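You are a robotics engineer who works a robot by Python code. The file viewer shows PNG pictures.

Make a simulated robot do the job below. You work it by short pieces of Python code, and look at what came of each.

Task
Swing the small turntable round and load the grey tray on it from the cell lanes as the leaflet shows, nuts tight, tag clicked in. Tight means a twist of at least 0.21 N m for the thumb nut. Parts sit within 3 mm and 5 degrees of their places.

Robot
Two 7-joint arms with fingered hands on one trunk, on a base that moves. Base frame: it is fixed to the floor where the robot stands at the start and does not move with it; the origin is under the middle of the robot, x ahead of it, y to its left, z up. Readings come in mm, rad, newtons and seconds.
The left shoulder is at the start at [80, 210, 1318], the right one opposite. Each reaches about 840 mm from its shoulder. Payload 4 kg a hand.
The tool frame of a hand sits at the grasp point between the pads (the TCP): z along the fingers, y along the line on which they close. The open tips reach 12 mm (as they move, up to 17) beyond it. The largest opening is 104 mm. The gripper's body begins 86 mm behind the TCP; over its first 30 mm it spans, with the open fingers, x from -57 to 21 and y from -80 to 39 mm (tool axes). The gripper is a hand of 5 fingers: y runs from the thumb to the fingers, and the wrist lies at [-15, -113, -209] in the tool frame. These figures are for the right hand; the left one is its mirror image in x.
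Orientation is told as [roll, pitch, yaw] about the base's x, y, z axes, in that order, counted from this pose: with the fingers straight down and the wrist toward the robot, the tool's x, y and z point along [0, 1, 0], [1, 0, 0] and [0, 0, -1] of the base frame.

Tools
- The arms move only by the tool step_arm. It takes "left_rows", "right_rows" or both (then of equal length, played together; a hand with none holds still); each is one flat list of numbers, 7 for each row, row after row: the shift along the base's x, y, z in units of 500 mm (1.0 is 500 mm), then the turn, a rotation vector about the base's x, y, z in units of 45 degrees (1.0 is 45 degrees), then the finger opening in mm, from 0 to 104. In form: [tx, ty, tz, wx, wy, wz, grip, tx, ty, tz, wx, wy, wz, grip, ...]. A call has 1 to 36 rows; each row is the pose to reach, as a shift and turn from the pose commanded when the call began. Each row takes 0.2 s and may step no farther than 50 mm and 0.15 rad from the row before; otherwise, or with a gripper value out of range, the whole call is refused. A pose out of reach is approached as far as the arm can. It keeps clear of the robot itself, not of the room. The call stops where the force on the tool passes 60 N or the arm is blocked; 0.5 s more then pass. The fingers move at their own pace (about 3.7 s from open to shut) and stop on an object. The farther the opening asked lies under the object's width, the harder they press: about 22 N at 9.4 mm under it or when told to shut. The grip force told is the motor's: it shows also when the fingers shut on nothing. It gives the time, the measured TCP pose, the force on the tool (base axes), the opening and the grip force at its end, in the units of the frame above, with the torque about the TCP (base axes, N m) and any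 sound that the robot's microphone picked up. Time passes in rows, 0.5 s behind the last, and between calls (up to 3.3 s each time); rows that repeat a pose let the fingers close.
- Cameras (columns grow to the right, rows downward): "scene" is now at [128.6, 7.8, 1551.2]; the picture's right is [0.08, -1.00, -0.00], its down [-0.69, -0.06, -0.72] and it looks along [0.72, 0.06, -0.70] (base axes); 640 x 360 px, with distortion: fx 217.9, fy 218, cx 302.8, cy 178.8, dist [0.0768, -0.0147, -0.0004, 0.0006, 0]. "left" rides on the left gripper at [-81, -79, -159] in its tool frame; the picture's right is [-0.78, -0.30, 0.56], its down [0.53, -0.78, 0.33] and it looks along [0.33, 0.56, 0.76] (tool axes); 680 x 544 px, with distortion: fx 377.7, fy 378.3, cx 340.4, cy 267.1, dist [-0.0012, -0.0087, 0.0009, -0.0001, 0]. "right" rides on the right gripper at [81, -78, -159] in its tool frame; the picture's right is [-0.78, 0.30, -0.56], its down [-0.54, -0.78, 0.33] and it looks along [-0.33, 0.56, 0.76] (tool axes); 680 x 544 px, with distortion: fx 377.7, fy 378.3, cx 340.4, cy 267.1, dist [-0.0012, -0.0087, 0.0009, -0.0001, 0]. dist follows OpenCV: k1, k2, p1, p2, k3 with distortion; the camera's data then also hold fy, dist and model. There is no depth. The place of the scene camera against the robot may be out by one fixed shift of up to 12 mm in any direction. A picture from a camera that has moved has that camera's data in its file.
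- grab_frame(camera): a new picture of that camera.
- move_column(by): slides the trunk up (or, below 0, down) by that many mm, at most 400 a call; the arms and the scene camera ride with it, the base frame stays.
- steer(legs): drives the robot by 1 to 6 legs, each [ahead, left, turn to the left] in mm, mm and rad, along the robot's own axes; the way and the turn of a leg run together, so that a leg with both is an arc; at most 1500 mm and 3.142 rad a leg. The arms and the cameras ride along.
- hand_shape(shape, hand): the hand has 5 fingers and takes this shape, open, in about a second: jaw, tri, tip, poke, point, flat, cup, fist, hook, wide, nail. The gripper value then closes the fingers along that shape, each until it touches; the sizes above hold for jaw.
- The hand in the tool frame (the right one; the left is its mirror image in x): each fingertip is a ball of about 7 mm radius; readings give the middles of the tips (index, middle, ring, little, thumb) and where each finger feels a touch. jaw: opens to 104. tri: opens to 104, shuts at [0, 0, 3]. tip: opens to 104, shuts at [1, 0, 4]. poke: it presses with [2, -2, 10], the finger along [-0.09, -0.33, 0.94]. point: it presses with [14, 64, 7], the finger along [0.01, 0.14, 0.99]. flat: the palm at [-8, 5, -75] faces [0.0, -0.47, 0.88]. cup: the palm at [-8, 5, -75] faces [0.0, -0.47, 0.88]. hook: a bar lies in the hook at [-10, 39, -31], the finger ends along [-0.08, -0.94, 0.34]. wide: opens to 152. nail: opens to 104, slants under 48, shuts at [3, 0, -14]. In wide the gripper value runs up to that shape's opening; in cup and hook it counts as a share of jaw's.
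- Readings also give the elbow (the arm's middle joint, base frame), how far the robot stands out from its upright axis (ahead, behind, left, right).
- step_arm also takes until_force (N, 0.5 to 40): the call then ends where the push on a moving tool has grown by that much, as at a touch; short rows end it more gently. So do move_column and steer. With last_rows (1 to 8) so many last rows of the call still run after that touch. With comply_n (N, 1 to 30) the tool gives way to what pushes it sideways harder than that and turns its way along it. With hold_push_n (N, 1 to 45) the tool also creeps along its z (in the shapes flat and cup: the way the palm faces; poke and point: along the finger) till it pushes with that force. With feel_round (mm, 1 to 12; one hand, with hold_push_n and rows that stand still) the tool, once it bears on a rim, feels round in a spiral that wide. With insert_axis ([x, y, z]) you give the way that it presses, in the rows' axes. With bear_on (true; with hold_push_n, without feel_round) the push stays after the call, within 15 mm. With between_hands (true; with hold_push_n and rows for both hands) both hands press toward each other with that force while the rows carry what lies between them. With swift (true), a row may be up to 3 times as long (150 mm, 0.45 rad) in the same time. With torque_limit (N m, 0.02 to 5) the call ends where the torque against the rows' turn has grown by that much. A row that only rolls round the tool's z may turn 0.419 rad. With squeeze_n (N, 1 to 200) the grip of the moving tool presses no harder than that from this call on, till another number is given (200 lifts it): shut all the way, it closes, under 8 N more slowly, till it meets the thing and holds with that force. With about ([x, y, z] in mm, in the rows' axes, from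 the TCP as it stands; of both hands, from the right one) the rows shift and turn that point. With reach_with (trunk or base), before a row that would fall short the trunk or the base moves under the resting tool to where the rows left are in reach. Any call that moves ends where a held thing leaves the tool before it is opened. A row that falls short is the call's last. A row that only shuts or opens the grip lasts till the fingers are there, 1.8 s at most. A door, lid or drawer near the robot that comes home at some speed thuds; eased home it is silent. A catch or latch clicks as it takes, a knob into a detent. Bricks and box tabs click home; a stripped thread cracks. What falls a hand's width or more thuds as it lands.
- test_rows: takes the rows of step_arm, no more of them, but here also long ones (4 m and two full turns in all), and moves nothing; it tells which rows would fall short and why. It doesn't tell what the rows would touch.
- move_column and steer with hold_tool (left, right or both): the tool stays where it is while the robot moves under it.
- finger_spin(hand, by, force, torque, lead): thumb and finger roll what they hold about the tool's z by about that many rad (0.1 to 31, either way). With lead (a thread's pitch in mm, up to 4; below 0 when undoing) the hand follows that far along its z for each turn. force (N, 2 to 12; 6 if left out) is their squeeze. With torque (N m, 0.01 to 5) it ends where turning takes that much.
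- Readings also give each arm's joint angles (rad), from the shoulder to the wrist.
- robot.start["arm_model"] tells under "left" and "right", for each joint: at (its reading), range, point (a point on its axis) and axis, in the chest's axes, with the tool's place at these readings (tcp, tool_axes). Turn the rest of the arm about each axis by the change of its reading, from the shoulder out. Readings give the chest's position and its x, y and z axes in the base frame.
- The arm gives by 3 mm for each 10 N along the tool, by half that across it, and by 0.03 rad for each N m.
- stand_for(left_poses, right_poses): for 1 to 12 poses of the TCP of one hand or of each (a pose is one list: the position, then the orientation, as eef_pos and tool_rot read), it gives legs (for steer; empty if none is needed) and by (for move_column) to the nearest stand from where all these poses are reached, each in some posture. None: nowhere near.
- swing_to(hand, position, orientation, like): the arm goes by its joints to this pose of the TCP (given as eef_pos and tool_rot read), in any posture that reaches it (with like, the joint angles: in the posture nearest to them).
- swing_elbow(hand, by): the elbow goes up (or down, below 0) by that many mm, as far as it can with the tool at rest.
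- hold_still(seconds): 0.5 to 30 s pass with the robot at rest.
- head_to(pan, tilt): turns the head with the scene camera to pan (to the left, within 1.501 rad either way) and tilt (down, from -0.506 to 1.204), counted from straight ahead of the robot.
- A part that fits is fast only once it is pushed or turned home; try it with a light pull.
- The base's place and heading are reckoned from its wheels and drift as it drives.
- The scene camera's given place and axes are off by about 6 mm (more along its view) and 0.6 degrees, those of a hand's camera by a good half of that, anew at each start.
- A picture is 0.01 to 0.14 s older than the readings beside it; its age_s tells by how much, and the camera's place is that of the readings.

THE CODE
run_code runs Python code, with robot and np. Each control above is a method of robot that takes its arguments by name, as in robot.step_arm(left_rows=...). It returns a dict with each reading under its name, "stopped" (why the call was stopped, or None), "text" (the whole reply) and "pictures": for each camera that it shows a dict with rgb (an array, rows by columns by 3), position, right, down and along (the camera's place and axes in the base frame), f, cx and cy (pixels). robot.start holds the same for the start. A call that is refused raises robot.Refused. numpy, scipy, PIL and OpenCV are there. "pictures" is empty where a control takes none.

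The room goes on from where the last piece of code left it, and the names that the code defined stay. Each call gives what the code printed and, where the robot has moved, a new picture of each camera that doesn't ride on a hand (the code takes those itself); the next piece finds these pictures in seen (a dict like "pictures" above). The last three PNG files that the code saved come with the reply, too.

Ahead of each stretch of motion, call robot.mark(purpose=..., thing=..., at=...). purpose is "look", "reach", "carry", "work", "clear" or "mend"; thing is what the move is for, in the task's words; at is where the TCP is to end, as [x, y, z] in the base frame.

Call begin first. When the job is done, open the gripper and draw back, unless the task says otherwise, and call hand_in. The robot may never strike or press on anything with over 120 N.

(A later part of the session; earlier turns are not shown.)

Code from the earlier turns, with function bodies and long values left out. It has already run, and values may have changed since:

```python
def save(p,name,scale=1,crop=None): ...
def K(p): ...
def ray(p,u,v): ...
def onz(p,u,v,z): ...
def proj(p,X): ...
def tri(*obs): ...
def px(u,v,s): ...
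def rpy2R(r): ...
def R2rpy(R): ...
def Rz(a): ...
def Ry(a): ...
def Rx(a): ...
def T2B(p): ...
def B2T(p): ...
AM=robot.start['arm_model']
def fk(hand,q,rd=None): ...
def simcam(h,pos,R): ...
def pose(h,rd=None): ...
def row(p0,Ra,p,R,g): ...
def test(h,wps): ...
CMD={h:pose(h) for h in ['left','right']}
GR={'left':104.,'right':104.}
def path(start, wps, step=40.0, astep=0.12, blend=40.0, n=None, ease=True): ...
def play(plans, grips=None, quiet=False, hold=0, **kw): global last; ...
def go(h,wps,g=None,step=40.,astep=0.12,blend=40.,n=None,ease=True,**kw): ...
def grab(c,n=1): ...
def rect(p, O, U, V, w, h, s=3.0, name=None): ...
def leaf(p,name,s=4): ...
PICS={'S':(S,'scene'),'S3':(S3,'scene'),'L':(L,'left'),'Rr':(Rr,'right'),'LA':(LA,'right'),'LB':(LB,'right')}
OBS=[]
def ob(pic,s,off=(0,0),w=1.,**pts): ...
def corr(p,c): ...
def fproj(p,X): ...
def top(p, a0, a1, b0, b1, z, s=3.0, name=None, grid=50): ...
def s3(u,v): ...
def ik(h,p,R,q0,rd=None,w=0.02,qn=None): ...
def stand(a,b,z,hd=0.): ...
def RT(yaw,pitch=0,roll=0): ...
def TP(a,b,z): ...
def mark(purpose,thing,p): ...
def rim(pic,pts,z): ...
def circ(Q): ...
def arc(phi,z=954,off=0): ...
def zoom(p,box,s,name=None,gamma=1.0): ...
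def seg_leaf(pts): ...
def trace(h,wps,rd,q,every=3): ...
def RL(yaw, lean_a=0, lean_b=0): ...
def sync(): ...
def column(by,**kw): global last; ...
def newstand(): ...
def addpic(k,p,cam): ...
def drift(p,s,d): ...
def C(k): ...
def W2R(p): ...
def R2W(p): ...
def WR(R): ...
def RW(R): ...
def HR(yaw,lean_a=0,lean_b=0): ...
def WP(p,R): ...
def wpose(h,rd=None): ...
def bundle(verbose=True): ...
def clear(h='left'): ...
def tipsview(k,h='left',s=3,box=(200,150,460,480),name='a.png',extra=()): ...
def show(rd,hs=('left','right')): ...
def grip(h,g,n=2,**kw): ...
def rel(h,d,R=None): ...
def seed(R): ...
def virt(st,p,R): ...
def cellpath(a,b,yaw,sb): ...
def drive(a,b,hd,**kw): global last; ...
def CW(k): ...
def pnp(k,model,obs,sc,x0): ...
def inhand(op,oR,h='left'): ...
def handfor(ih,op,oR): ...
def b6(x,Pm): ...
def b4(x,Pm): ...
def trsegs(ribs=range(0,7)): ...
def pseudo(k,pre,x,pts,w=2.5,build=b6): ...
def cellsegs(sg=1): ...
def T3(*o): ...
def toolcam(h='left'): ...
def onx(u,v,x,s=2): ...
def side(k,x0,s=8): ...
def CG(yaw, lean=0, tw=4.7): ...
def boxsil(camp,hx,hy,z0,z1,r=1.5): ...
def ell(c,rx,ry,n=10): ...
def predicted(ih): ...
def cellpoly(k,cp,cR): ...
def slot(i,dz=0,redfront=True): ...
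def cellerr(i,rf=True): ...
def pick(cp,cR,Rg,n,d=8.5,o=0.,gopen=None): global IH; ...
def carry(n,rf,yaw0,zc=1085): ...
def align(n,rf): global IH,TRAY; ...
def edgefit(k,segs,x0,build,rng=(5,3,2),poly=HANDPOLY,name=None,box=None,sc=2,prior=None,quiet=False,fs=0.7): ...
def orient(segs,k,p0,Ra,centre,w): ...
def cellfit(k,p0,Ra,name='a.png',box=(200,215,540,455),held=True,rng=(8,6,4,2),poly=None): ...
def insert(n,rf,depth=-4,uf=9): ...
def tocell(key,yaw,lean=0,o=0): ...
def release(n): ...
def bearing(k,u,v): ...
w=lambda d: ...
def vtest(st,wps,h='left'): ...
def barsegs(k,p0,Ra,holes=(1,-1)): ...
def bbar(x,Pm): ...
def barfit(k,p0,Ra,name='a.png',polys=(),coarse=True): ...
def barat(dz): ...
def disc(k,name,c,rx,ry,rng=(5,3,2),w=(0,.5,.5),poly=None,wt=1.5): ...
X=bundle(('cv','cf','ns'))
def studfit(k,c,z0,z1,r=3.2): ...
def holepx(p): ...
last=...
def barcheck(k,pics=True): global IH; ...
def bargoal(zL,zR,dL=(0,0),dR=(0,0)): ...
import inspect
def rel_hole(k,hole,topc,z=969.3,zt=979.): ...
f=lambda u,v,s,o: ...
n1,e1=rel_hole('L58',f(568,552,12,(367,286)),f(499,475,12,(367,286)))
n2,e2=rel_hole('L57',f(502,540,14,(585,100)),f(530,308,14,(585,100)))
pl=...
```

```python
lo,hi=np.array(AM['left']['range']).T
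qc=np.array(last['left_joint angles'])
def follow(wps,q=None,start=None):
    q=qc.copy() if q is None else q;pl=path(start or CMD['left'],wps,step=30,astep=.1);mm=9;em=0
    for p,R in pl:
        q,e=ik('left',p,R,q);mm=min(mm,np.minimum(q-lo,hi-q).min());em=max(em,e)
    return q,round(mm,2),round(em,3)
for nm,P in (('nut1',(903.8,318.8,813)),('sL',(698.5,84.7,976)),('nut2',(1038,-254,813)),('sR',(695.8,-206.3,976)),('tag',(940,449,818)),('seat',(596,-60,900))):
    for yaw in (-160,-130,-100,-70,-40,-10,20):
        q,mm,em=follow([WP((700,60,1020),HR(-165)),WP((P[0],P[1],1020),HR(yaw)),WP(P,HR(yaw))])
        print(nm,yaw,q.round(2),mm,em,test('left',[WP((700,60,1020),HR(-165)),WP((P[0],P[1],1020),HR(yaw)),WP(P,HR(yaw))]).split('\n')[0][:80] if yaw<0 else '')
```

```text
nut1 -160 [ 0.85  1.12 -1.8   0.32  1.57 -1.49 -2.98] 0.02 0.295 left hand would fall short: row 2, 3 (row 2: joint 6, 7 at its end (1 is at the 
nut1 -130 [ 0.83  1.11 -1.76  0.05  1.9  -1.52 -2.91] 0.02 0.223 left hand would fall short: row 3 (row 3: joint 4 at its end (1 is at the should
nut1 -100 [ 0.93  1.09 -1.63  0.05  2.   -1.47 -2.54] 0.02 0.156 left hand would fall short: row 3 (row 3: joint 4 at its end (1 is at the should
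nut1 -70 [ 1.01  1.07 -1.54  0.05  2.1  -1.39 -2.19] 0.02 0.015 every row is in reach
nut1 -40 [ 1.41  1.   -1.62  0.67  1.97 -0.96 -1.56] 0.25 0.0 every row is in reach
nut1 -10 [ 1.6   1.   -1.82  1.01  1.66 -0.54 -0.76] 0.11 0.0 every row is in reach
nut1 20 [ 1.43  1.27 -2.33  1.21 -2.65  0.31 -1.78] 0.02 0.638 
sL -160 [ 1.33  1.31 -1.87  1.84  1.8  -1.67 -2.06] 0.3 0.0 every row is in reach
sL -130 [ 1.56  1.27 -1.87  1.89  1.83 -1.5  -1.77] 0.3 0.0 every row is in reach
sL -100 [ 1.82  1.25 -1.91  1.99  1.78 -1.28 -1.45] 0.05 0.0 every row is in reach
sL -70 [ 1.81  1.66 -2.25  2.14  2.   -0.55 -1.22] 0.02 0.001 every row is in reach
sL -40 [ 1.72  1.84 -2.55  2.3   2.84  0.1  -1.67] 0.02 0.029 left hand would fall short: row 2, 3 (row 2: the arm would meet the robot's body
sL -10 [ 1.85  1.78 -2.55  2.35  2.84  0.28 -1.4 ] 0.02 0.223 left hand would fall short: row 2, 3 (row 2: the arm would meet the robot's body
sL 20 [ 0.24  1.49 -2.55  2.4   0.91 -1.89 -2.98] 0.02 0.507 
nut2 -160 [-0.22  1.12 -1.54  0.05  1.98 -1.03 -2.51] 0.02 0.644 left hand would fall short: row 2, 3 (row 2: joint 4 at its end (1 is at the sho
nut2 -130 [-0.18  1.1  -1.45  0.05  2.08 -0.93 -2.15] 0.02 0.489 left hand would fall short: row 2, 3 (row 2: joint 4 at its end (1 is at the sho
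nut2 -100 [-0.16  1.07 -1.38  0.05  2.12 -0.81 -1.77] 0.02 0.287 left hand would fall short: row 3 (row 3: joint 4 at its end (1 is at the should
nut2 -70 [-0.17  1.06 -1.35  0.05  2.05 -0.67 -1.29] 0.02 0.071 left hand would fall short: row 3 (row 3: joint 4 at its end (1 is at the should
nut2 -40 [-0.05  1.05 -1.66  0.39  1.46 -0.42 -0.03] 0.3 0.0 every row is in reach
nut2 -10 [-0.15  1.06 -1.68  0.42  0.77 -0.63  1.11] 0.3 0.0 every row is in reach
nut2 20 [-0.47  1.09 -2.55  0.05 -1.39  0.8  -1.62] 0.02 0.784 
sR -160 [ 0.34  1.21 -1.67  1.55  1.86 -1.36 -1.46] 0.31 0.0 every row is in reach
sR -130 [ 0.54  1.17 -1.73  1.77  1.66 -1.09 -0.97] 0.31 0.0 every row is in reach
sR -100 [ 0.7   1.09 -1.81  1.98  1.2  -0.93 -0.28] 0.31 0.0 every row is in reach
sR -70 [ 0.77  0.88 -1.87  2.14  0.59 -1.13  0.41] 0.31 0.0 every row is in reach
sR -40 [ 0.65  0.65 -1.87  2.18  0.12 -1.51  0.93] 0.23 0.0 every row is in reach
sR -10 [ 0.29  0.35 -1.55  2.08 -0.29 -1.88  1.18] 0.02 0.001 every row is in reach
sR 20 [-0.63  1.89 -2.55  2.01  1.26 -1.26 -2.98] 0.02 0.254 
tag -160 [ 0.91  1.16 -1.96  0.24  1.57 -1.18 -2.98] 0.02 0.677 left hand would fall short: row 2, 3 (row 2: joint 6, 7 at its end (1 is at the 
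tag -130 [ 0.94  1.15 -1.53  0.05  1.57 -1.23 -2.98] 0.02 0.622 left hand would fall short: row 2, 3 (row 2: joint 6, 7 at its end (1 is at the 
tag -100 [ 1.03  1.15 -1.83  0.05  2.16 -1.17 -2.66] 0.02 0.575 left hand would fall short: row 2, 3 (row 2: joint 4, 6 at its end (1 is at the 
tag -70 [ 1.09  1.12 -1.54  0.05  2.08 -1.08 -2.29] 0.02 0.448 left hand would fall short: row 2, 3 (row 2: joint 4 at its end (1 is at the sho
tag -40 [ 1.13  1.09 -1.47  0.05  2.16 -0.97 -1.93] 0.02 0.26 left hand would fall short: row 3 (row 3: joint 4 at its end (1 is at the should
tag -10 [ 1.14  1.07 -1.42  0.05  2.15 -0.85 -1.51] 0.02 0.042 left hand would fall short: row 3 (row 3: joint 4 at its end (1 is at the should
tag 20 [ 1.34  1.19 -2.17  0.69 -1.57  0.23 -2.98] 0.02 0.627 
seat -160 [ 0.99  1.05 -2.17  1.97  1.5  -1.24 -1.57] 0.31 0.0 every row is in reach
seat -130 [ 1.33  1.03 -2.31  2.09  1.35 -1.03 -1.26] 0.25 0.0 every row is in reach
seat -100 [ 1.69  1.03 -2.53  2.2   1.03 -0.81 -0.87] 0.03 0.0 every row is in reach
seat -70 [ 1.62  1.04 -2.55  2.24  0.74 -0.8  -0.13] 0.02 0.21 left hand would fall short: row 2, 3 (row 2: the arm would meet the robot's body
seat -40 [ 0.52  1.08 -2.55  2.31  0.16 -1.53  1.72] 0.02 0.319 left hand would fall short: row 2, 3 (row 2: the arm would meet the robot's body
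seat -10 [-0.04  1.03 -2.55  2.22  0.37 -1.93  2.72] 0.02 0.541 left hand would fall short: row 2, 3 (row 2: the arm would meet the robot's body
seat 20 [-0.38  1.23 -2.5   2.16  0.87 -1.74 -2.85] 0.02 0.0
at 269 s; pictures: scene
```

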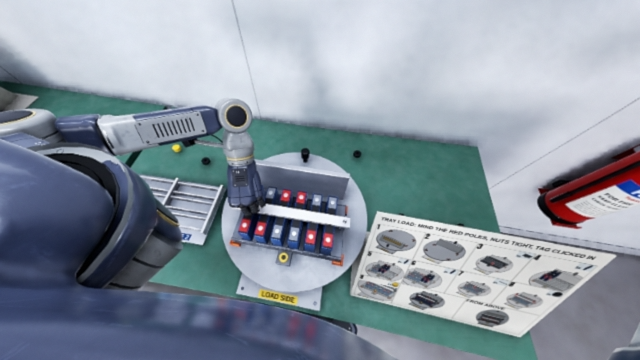

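```python
sync()
p0,R0w=wpose('left')
Rn=HR(-40)
mark('reach','thumb nut',W2R((903.8,318.8,815)))
rd=go('left',[WP(p0+[0,0,50],R0w),WP((810,190,1020),HR(-100)),WP((903.8,318.8,940),HR(-45)),WP((903.8,318.8,875),Rn)],step=42,astep=.14,blend=30)
last=robot.hand_shape(shape='tip',hand='left');GR['left']=last['left_width'];show(last,['left']);print(last['left_fingertips'])
addpic('L60',grab('left',5),'left');save(PICS['L60'][0],'l.png',2)
u=fproj(CW('L60'),np.array([903.8,318.8,810]))[0];b60=(int(u[0])-45,int(u[1])-45,int(u[0])+45,int(u[1])+45);print(b60);zoom(PICS['L60'][0],b60,12,'a.png',.55);
```

```text
t 273.5 stopped: None
left W [905.3 318.2 871.9] rpy [  0.1   0.3 -39.8] F [ 0.4  0.5 -0.2] M [-0.02  0.03 -0.03] w 0.0 gf 3.2 q [ 1.53  1.1  -1.65  0.91  1.91 -0.99 -1.36]
t 274.4 stopped: None
left W [905.4 318.  872.4] rpy [  0.1   0.3 -39.8] F [-0.6 -0.2  0.1] M [0.01 0.   0.02] w 94.8 gf 0.1 q [ 1.53  1.1  -1.65  0.91  1.91 -0.99 -1.36]
[[-1.2, 55.5, 3.4], [8.7, -4.8, -45.2], [25.0, -8.1, -53.2], [36.0, -9.3, -57.7], [3.1, -56.5, 2.6]]
(354, 310, 444, 400)
at 275 s; pictures: scene, l.png, a.png
```

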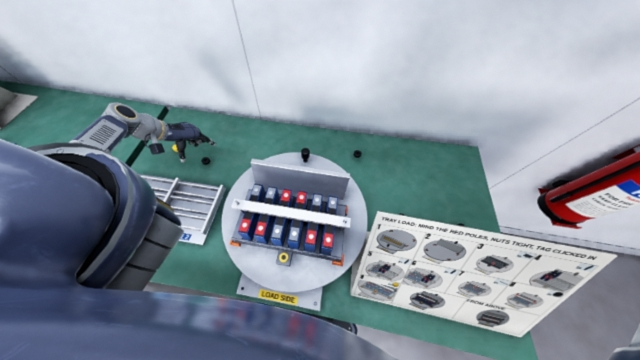

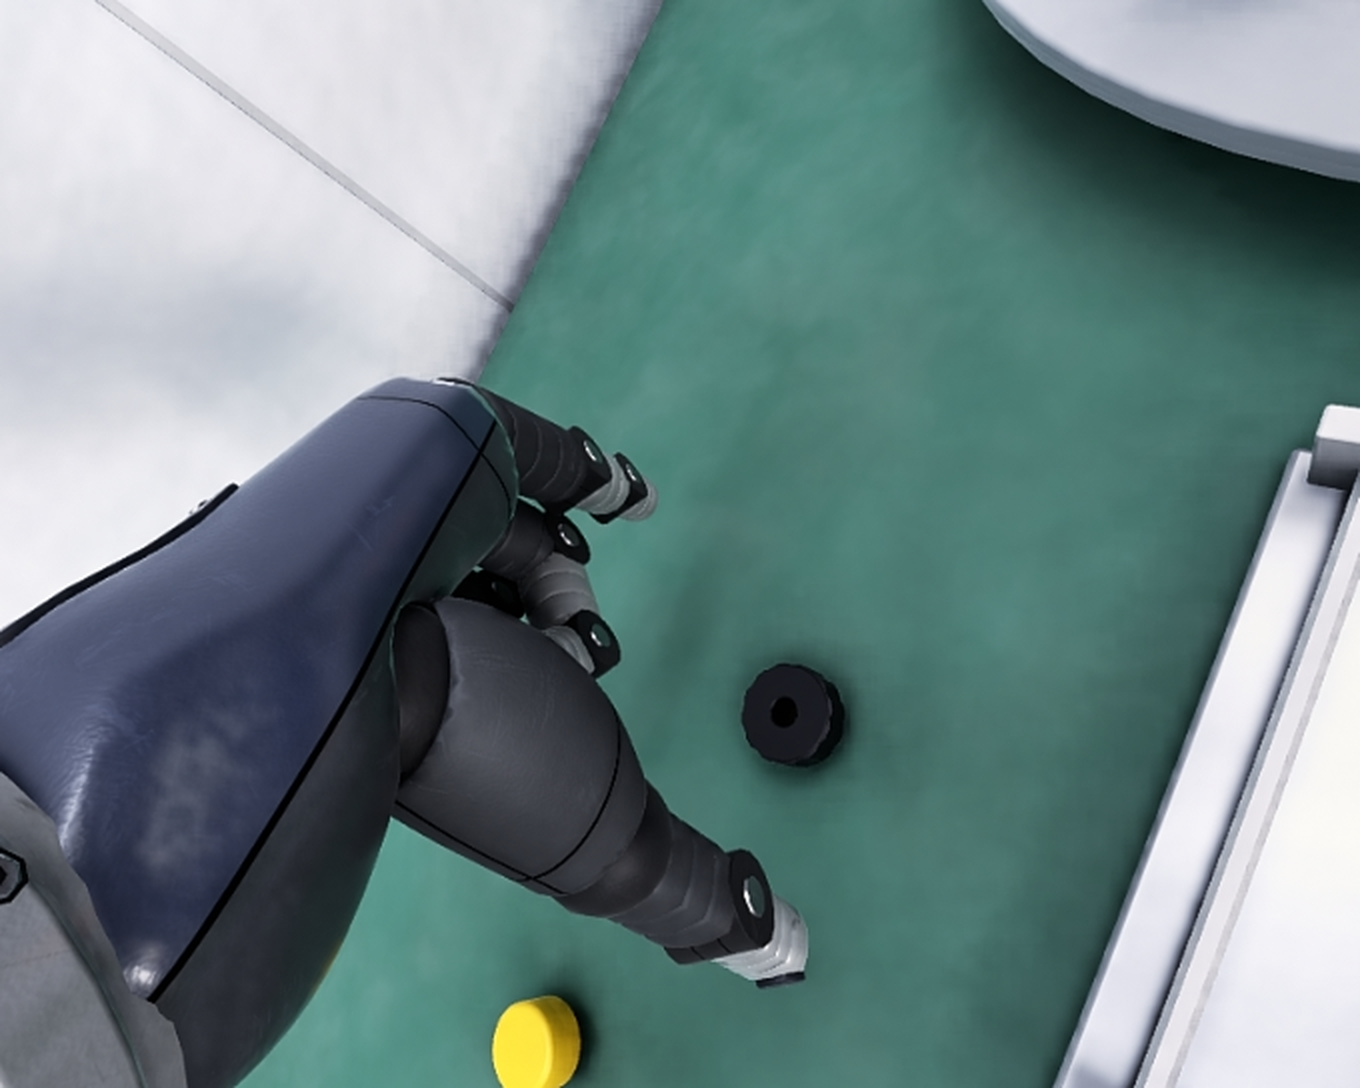

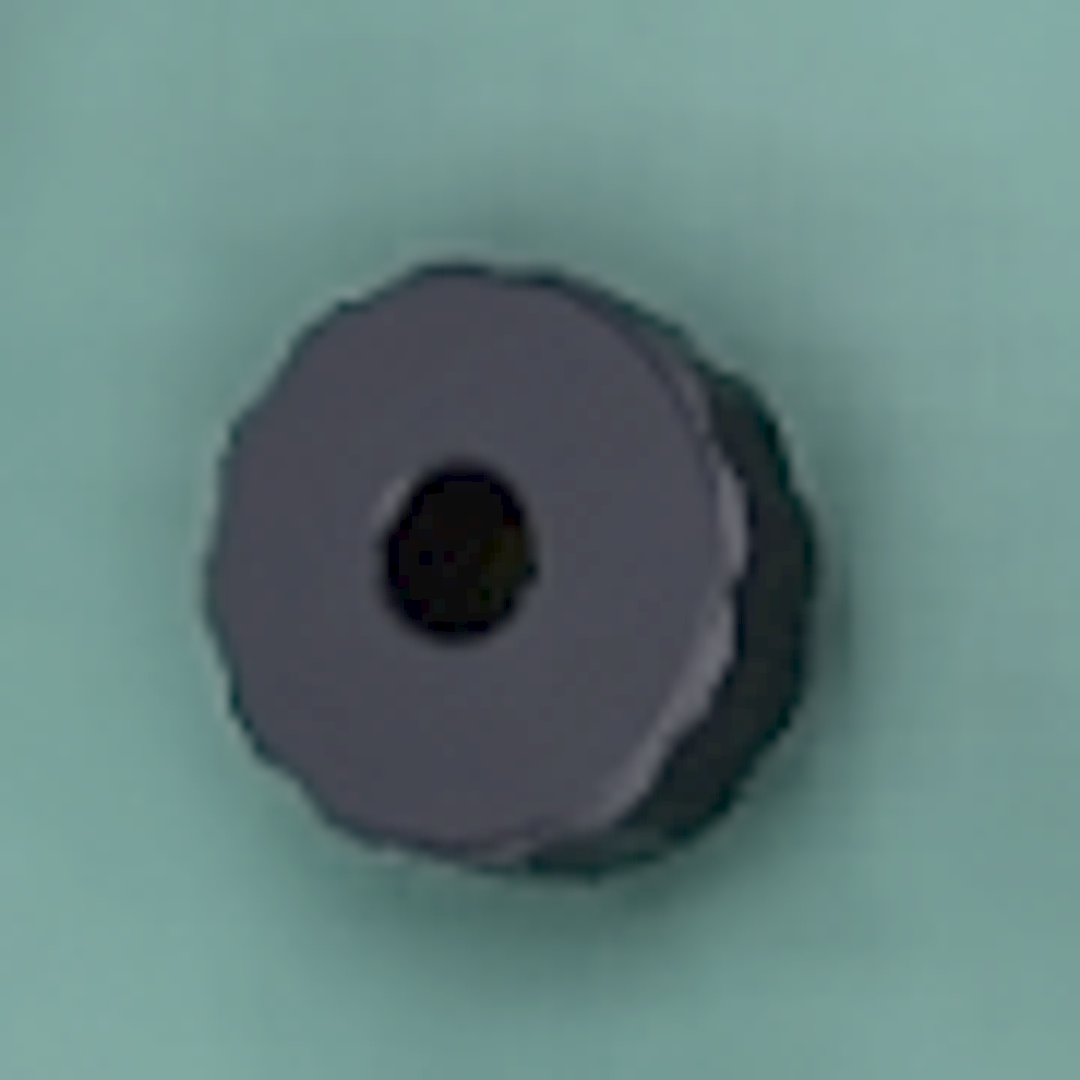

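```python
k='L60'
for z in (811,813,815,817):
    c=onz(CW(k),*f(460,553,12,b60),z)
    pts=[onz(CW(k),*f(u,v,12,b60),z-1) for u,v in [(205,575),(440,262),(745,510),(510,868),(335,838),(232,432),(733,650)]]
    print(z,c.round(2),[round(np.linalg.norm((p-c)[:2]),1) for p in pts])
c=onz(CW(k),*f(460,553,12,b60),815)
for zb in (799,801,803,805): print(zb,[round(np.linalg.norm((onz(CW(k),*f(u,v,12,b60),zb)-c)[:2]),1) for u,v in [(818,560),(805,670),(735,805),(590,882)]])
print(tri(*[(C(o[0]),o[2],o[3]) for o in OBS if o[1]=='nut1'],(C(k),*f(460,553,12,b60))))
zoom(PICS[k][0],(230,484,310,544),14,'a.png',1.5);tipsview(k,box=(240,190,460,510),name='b.png',s=4)
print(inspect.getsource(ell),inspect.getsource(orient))
```

```text
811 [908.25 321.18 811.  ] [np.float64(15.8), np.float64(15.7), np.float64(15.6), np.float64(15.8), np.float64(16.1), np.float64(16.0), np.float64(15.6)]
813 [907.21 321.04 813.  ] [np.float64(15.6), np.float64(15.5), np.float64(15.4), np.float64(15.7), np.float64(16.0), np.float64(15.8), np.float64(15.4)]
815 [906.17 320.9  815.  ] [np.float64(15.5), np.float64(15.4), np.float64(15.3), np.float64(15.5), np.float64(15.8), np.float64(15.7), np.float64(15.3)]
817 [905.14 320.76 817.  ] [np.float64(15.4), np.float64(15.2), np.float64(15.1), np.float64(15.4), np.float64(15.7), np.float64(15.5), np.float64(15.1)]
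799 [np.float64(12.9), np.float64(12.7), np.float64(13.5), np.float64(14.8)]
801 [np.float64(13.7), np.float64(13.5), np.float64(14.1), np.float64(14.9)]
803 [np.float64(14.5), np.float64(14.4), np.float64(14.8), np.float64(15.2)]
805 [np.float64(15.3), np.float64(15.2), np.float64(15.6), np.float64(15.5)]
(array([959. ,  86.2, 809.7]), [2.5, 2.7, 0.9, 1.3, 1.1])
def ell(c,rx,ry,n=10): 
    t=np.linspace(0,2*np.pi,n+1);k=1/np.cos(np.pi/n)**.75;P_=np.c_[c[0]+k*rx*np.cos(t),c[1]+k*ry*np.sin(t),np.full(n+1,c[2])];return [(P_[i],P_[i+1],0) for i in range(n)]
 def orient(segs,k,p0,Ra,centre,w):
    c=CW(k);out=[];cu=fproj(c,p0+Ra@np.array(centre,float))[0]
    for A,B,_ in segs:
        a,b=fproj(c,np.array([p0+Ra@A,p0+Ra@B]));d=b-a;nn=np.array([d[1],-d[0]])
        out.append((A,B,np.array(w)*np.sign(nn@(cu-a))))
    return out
at 275 s; pictures: a.png, b.png
```

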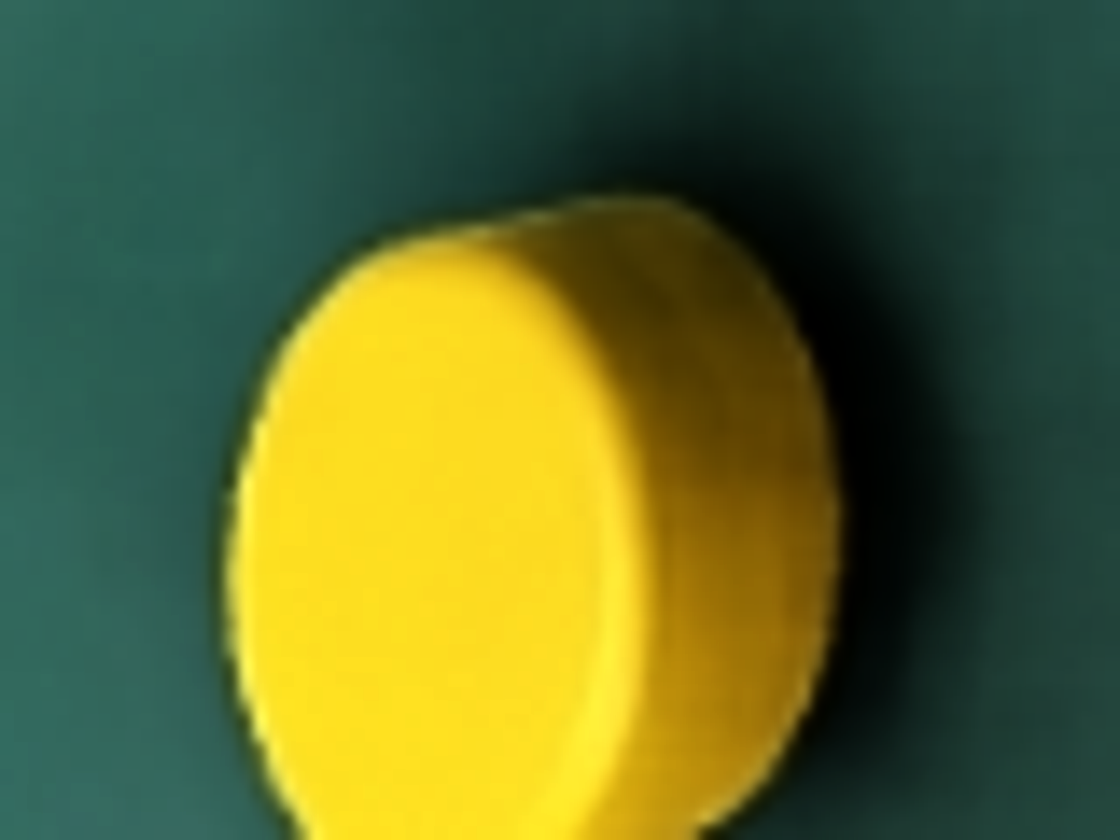

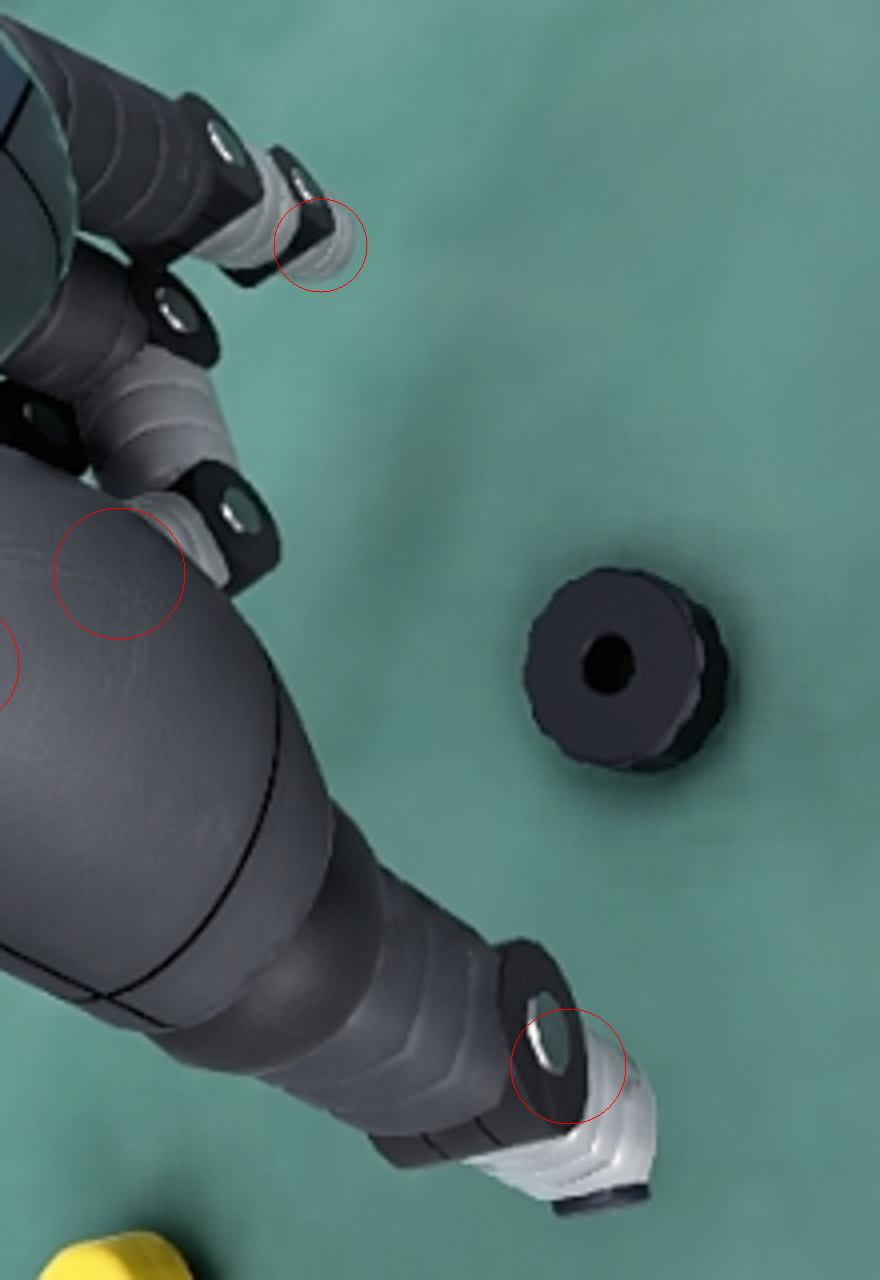

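```python
def rd_now():
    global last
    r=robot.grab_frame(camera='left');return r
r=rd_now();print([k for k in r.keys()][:40])
sync()
pl=path(CMD['left'],[WP((907.2,321,850),Rn),WP((907.2,321,820),Rn)],step=8,blend=10)
print(len(pl))
rd=play({'left':pl},{'left':44},hold=1);print(last['left_fingertips'])
addpic('L61',grab('left',5),'left');tipsview('L61',box=(290,240,430,420),name='b.png',s=7)
```

```text
['stopped', 'text', 'taken', 'pictures']
9
t 276.9 stopped: None
left W [907.4 322.  821.8] rpy [ -0.1   0.3 -39.8] F [ 0.2 -0.4 -0.3] M [-0.01  0.01  0.04] w 43.9 gf 0.1 q [ 1.43  1.01 -1.61  0.7   1.94 -0.97 -1.52]
[[0.7, 29.8, 4.1], [9.6, -4.5, -46.9], [24.5, -7.1, -56.2], [35.7, -8.5, -62.3], [-0.3, -30.5, 2.8]]
at 277 s; pictures: scene, b.png
```

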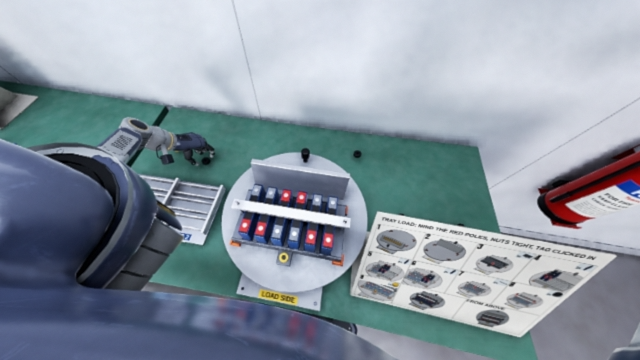

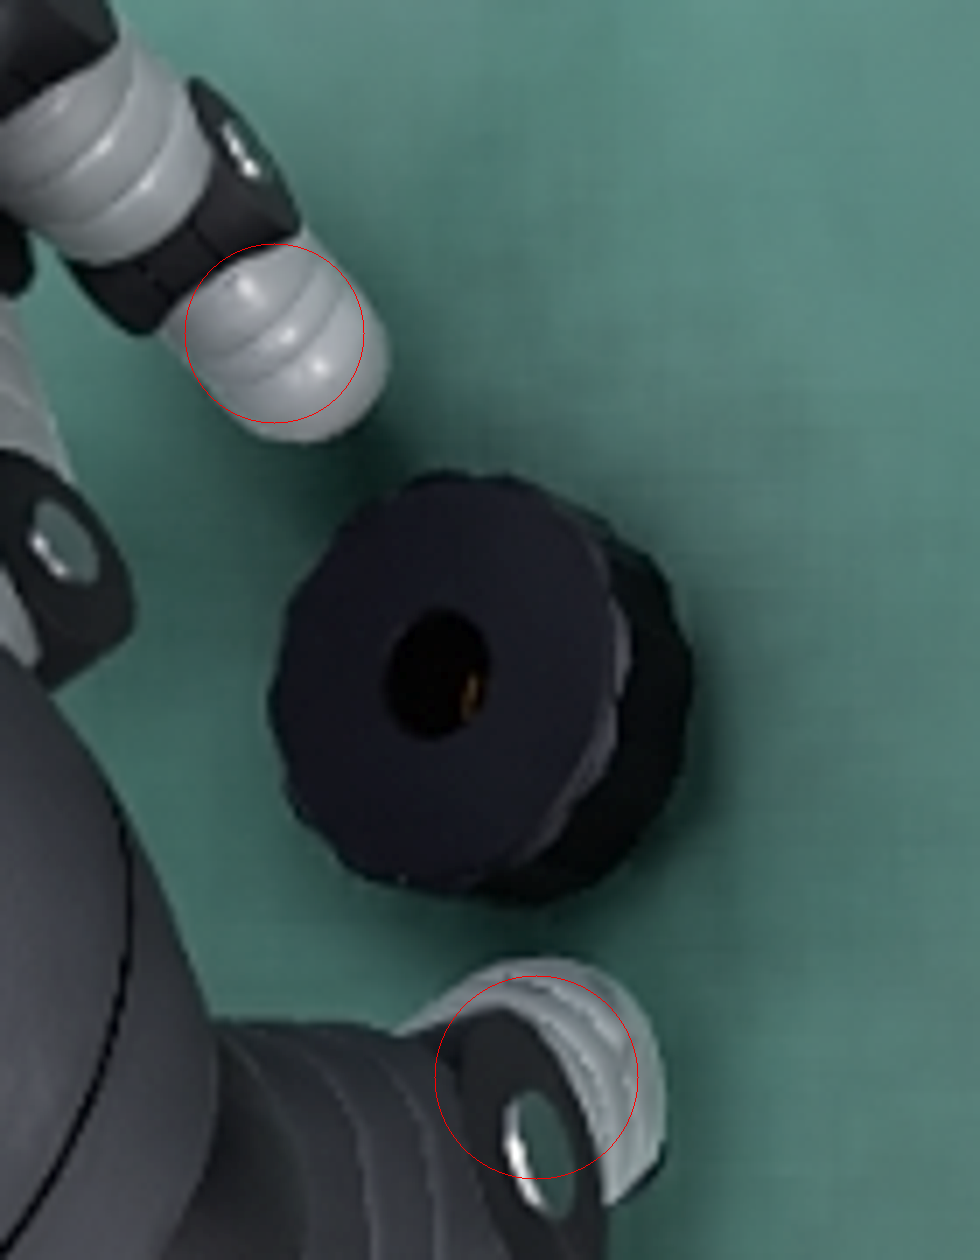

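```python
k='L61';b61=(290,240)
P,e=tri((CW('L60'),*f(460,553,12,b60)),(CW(k),*f(438,673,7,b61)));print(P,e)
hp,hR=wpose('left')
for z in (811,813,815,817):
    c=onz(CW(k),*f(438,673,7,b61),z)
    pts=[onz(CW(k),*f(u,v,7,b61),z-1) for u,v in [(268,705),(290,610),(345,535),(430,473),(350,875),(290,795),(628,650),(608,760)]]
    print(z,c.round(2),(hR.T@(c-hp)).round(1),[float(round(np.linalg.norm((p-c)[:2]),1)) for p in pts])
c=onz(CW(k),*f(438,673,7,b61),815)
for zb in (799,801,803,805): print(zb,[float(round(np.linalg.norm((onz(CW(k),*f(u,v,7,b61),zb)-c)[:2]),1)) for u,v in [(694,675),(678,770),(622,855),(535,905),(655,570)]])
```

```text
[907.1 321.3 813.3] [0.2, 0.2]
811 [908.62 321.65 811.  ] [ 0.5  1.2 10.8] [16.0, 15.6, 15.0, 15.7, 16.1, 15.7, 15.3, 15.3]
813 [907.27 321.51 813.  ] [-0.5  0.2  8.8] [15.9, 15.5, 14.8, 15.5, 15.9, 15.5, 15.1, 15.2]
815 [905.93 321.37 815.  ] [-1.5 -0.7  6.8] [15.7, 15.3, 14.6, 15.4, 15.7, 15.3, 14.9, 15.0]
817 [904.58 321.23 817.  ] [-2.4 -1.7  4.8] [15.5, 15.1, 14.5, 15.2, 15.5, 15.2, 14.7, 14.8]
799 [12.5, 12.0, 12.6, 14.3, 13.6]
801 [13.4, 13.1, 13.4, 14.5, 13.9]
803 [14.4, 14.2, 14.3, 14.9, 14.4]
805 [15.4, 15.3, 15.2, 15.3, 14.9]
at 277 s; pictures: none, as the robot has not moved
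```

```python
sync()
hp,hR=wpose('left')
tgt=np.array([906.9,321.4,811.8])
rd=go('left',[WP(tgt,Rn)],g=38,step=3.5,until_force=2.5)
print(last['left_fingertips'],last.get('left_touch'))
addpic('L62',grab('left',3),'left');tipsview('L62',box=(290,240,430,420),name='b.png',s=7)
```

```text
t 278.1 stopped: None
left W [906.5 321.  813.1] rpy [  0.   -0.2 -40.1] F [ 0.5  0.3 -0.4] M [ 0.01  0.03 -0.02] w 39.1 gf 0.1 q [ 1.41  0.99 -1.6   0.66  1.95 -0.97 -1.56]
[[-0.6, 25.8, 4.3], [9.6, -4.5, -46.9], [25.0, -7.3, -54.6], [35.7, -8.5, -62.3], [0.4, -26.7, 2.2]] None
at 278 s; pictures: scene, b.png
```

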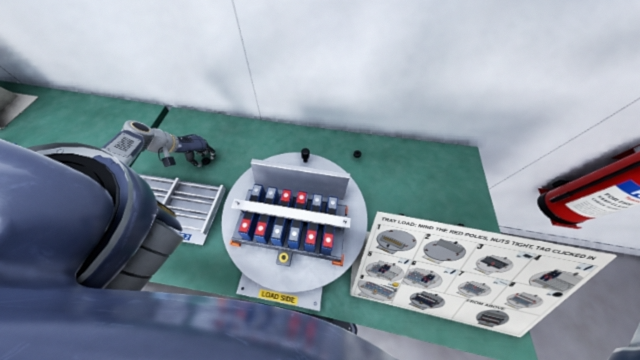

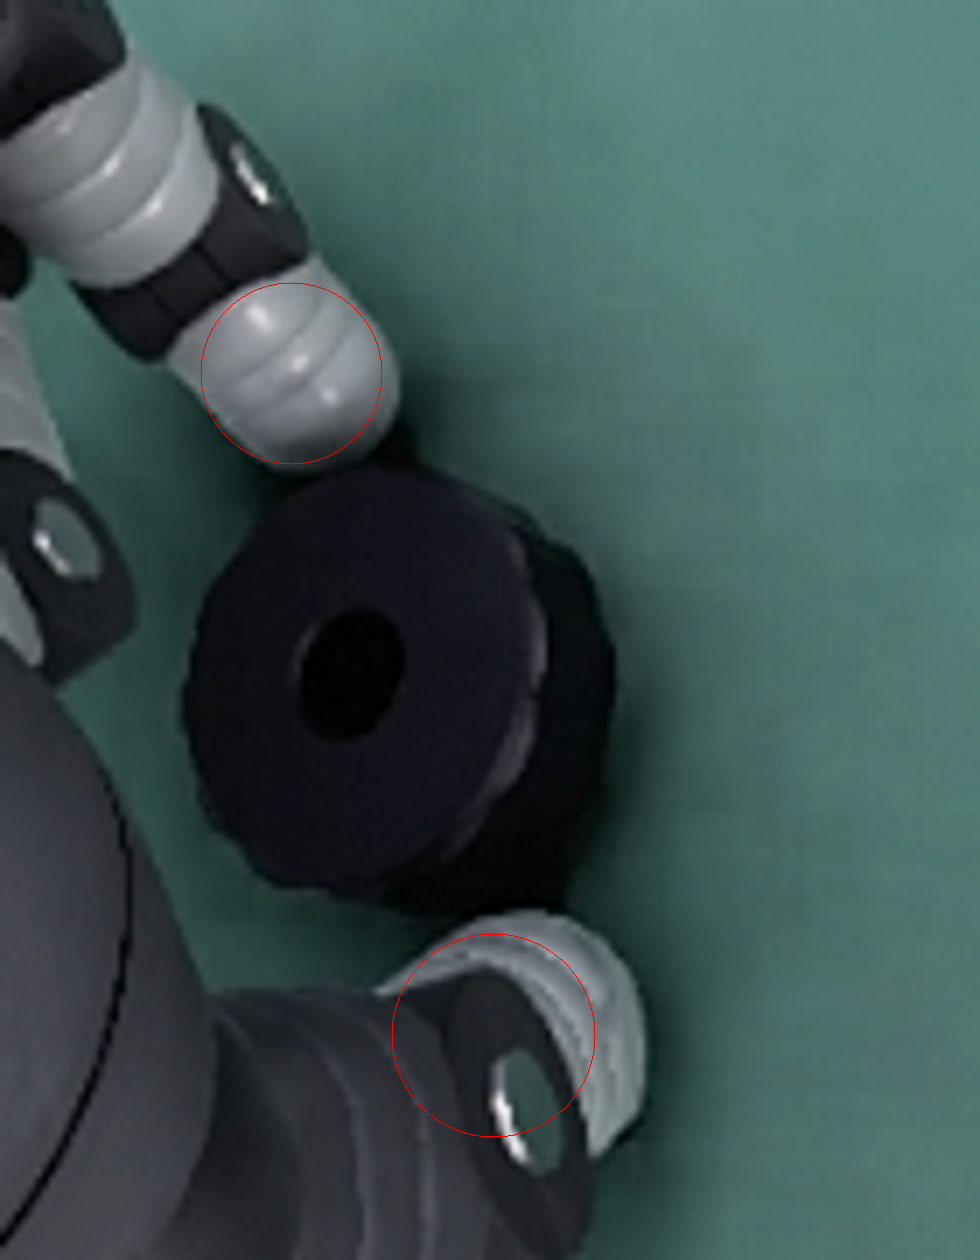

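```python
rd=grip('left',0,2,squeeze_n=8)
print(last['left_fingertips'],last.get('left_touch'))
addpic('L63',grab('left',4),'left');tipsview('L63',box=(290,240,430,420),name='b.png',s=7)
```

```text
t 279.8 stopped: None
left W [906.2 321.2 812.7] rpy [  0.1  -0.2 -40.1] F [-0.3 -0.7 -0.3] M [0.02 0.02 0.01] w 26.5 gf 7.9 q [ 1.41  0.99 -1.6   0.66  1.95 -0.97 -1.56]
  > left_mean force: [-0.07, 0.08, 0.08]
  > left_touch: [[-0.6, 15.3, 2.0], -, -, -, [1.4, -14.6, 2.8]]
  > right_mean force: [0.09, 0.2, -0.13]
[[-0.1, 19.0, 4.1], [8.5, -3.7, -53.8], [23.8, -7.1, -61.0], [36.5, -7.9, -67.8], [0.5, -19.7, 2.4]] [[-0.6, 15.3, 2.0], None, None, None, [1.4, -14.6, 2.8]]
at 280 s; pictures: scene, b.png
```

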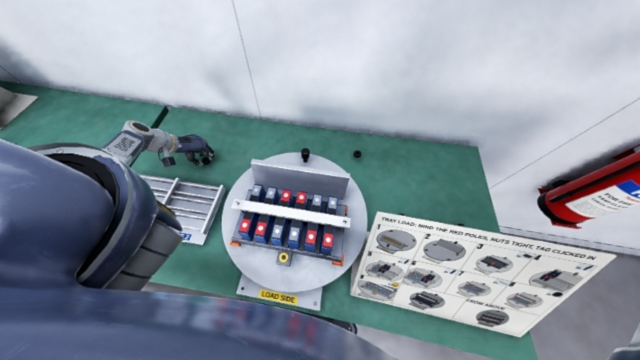

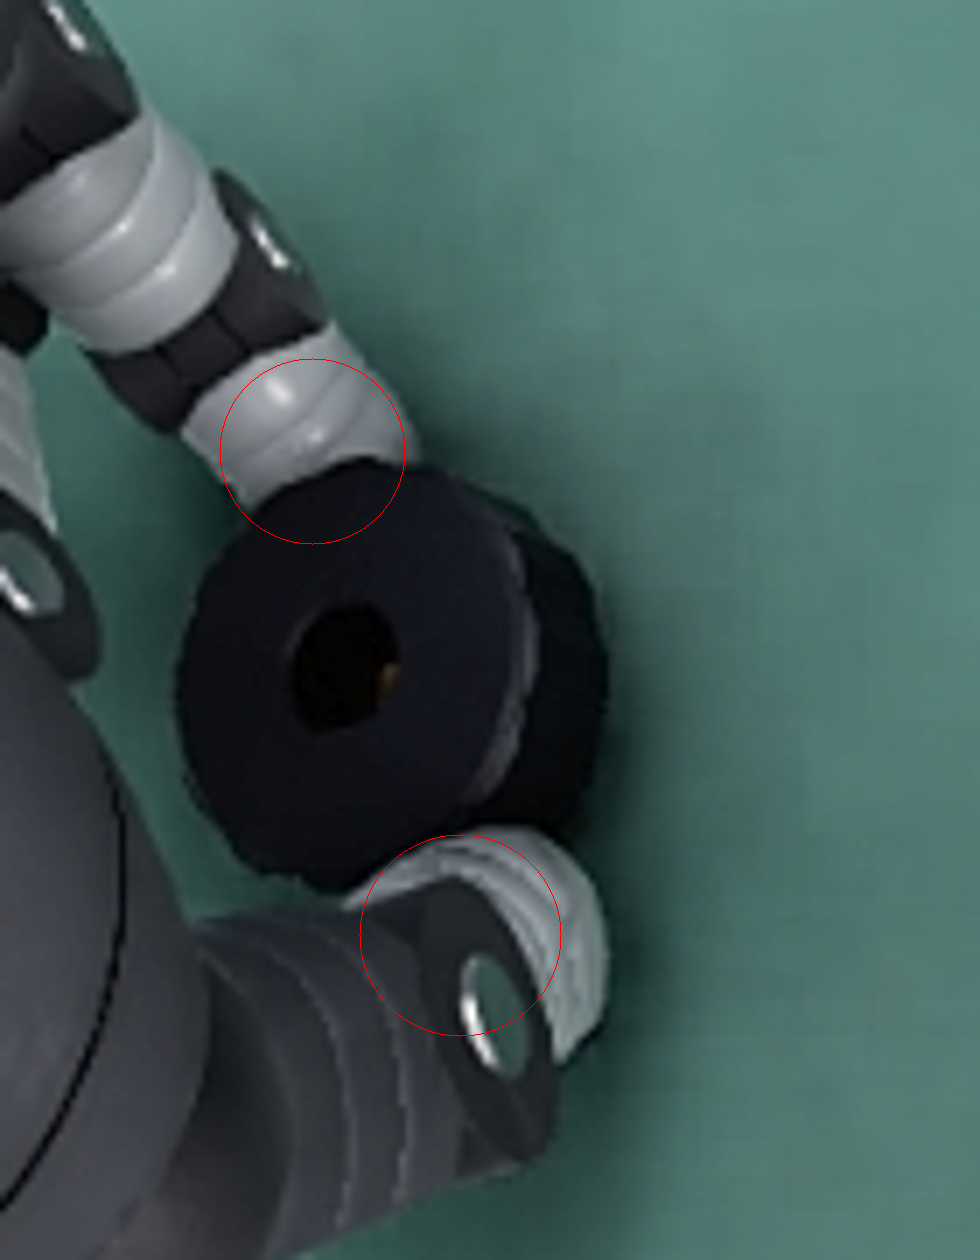

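```python
hp,hR=wpose('left');c=onz(CW('L63'),*f(345,665,7,b61),813.3);NT=hR.T@(c-hp);NAX=hR.T@np.array([0,0,-1.]);print(NT,NAX)
sync()
Rs=HR(-130)
mark('carry','thumb nut',W2R((698.5,85,990)))
rd=go('left',[WP(hp+[0,0,70],hR),WP((850,260,1010),HR(-65)),WP((740,130,1055),HR(-118)),WP((698.5,85,1050),Rs),WP((698.5,85,1024),Rs)],step=36,astep=.12,blend=30)
print(last['left_fingertips'],last.get('left_touch'))
addpic('L64',grab('left',4),'left');zoom(PICS['L64'][0],(290,240,450,420),7,'b.png',.7);
```

```text
[ 0.551  0.063 -0.599] [-0.002 -0.004  1.   ]
t 283.9 stopped: None
left W [ 696.    83.  1022.7] rpy [  -0.3   -0.1 -130. ] F [ 0.5  0.1 -0.5] M [-0.    0.01  0.  ] w 26.1 gf 7.8 q [ 1.57  1.35 -1.74  1.96  1.94 -1.58 -1.69]
  > left_touch: [[-1.4, 15.2, 3.8], -, -, -, [1.8, -14.8, 3.9]]
[[-0.1, 19.0, 4.1], [7.7, -3.6, -57.9], [24.8, -4.7, -64.8], [37.0, -4.2, -71.8], [0.5, -19.7, 2.4]] [[-1.4, 15.2, 3.8], None, None, None, [1.8, -14.8, 3.9]]
at 284 s; pictures: scene, b.png
```

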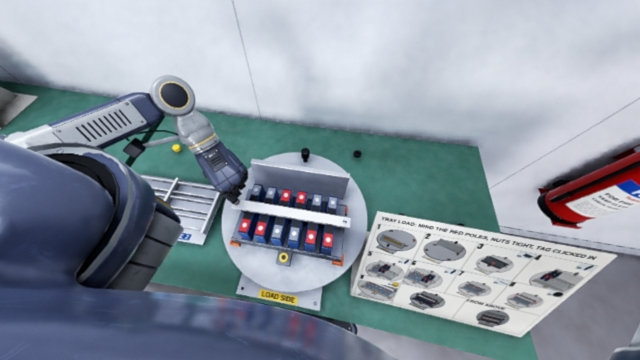

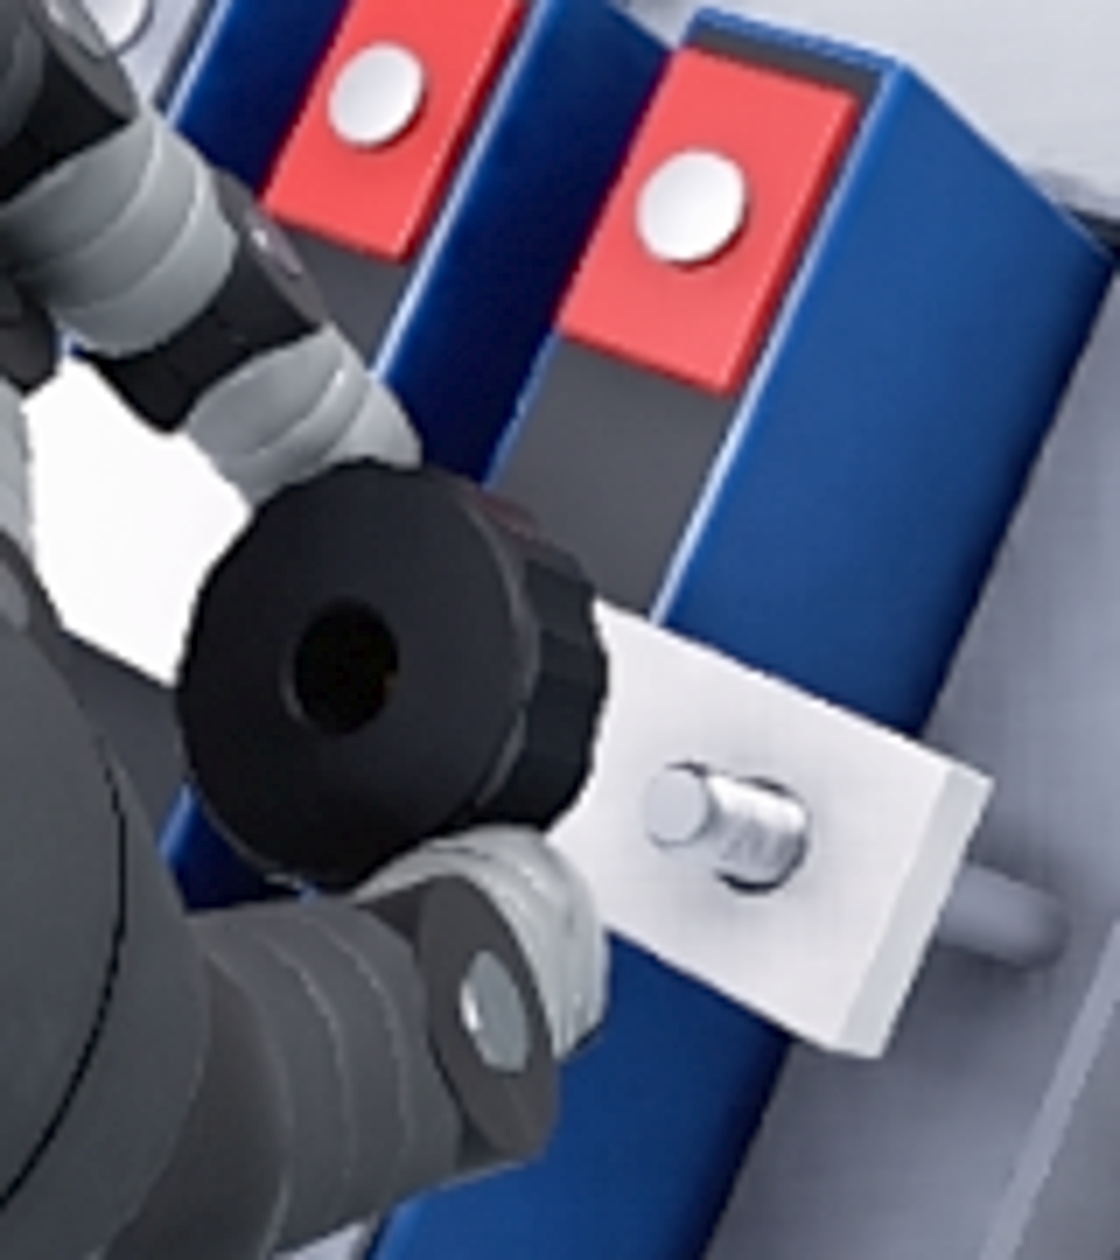

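```python
k='L64';st=onz(CW(k),*f(675,806,7,b61),979.);hp,hR=wpose('left')
def refs(k,names):
    out={}
    for n,c in names.items():
        x=disc(k,None,c,5.7,5.7,rng=(8,5,3,2))
        if x is not None: out[n]=np.r_[c[:2]+x[:2],c[2],x[2]]
    return out
RP={'cf1':B2T(X['cf1']),'cf2':B2T(X['cf2']),'cb1':np.array([750.,48.,958.6]),'cb2':np.array([749.5,5.,958.6])}
r64=refs(k,RP);print(r64)
nb=hp+hR@(NT+NAX*12.3);print('stud',st.round(2),'nut bottom',nb.round(2))
sync()
d=st+[0,0,4.5]-nb
rd=go('left',[WP(hp+d*[1,1,.4],Rs),WP(hp+d,Rs)],step=8,blend=5)
addpic('L65',grab('left',4),'left');zoom(PICS['L65'][0],(290,240,450,420),7,'b.png',.7)
r65=refs('L65',RP);print(r65);off=np.mean([r65[n][:2]-r64[n][:2] for n in r65 if n in r64],0)
hp,hR=wpose('left');nb=hp+hR@(NT+NAX*12.3);print('off',off,'nut-stud',nb-st-np.r_[off,0])
```

```text
{'cf1': array([646.897,  49.622, 958.599,   1.007])}
stud [698.58  84.75 979.  ] nut bottom [ 696.28   82.7  1011.  ]
t 285.5 stopped: None
left W [701.7  86.7 996.8] rpy [  -0.1    0.1 -129.9] F [-0.5  0.5 -0.1] M [-0.02  0.06  0.02] w 26.1 gf 7.6 q [ 1.57  1.31 -1.81  1.92  1.88 -1.54 -1.74]
  > left_touch: [[-0.6, 14.4, 3.2], -, -, -, [2.3, -15.2, 2.5]]
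{'cf1': array([648.104,  50.221, 958.599,   1.008])}
off [1.206 0.6  ] nut-stud [2.246 1.055 6.098]
at 285 s; pictures: scene, b.png
```

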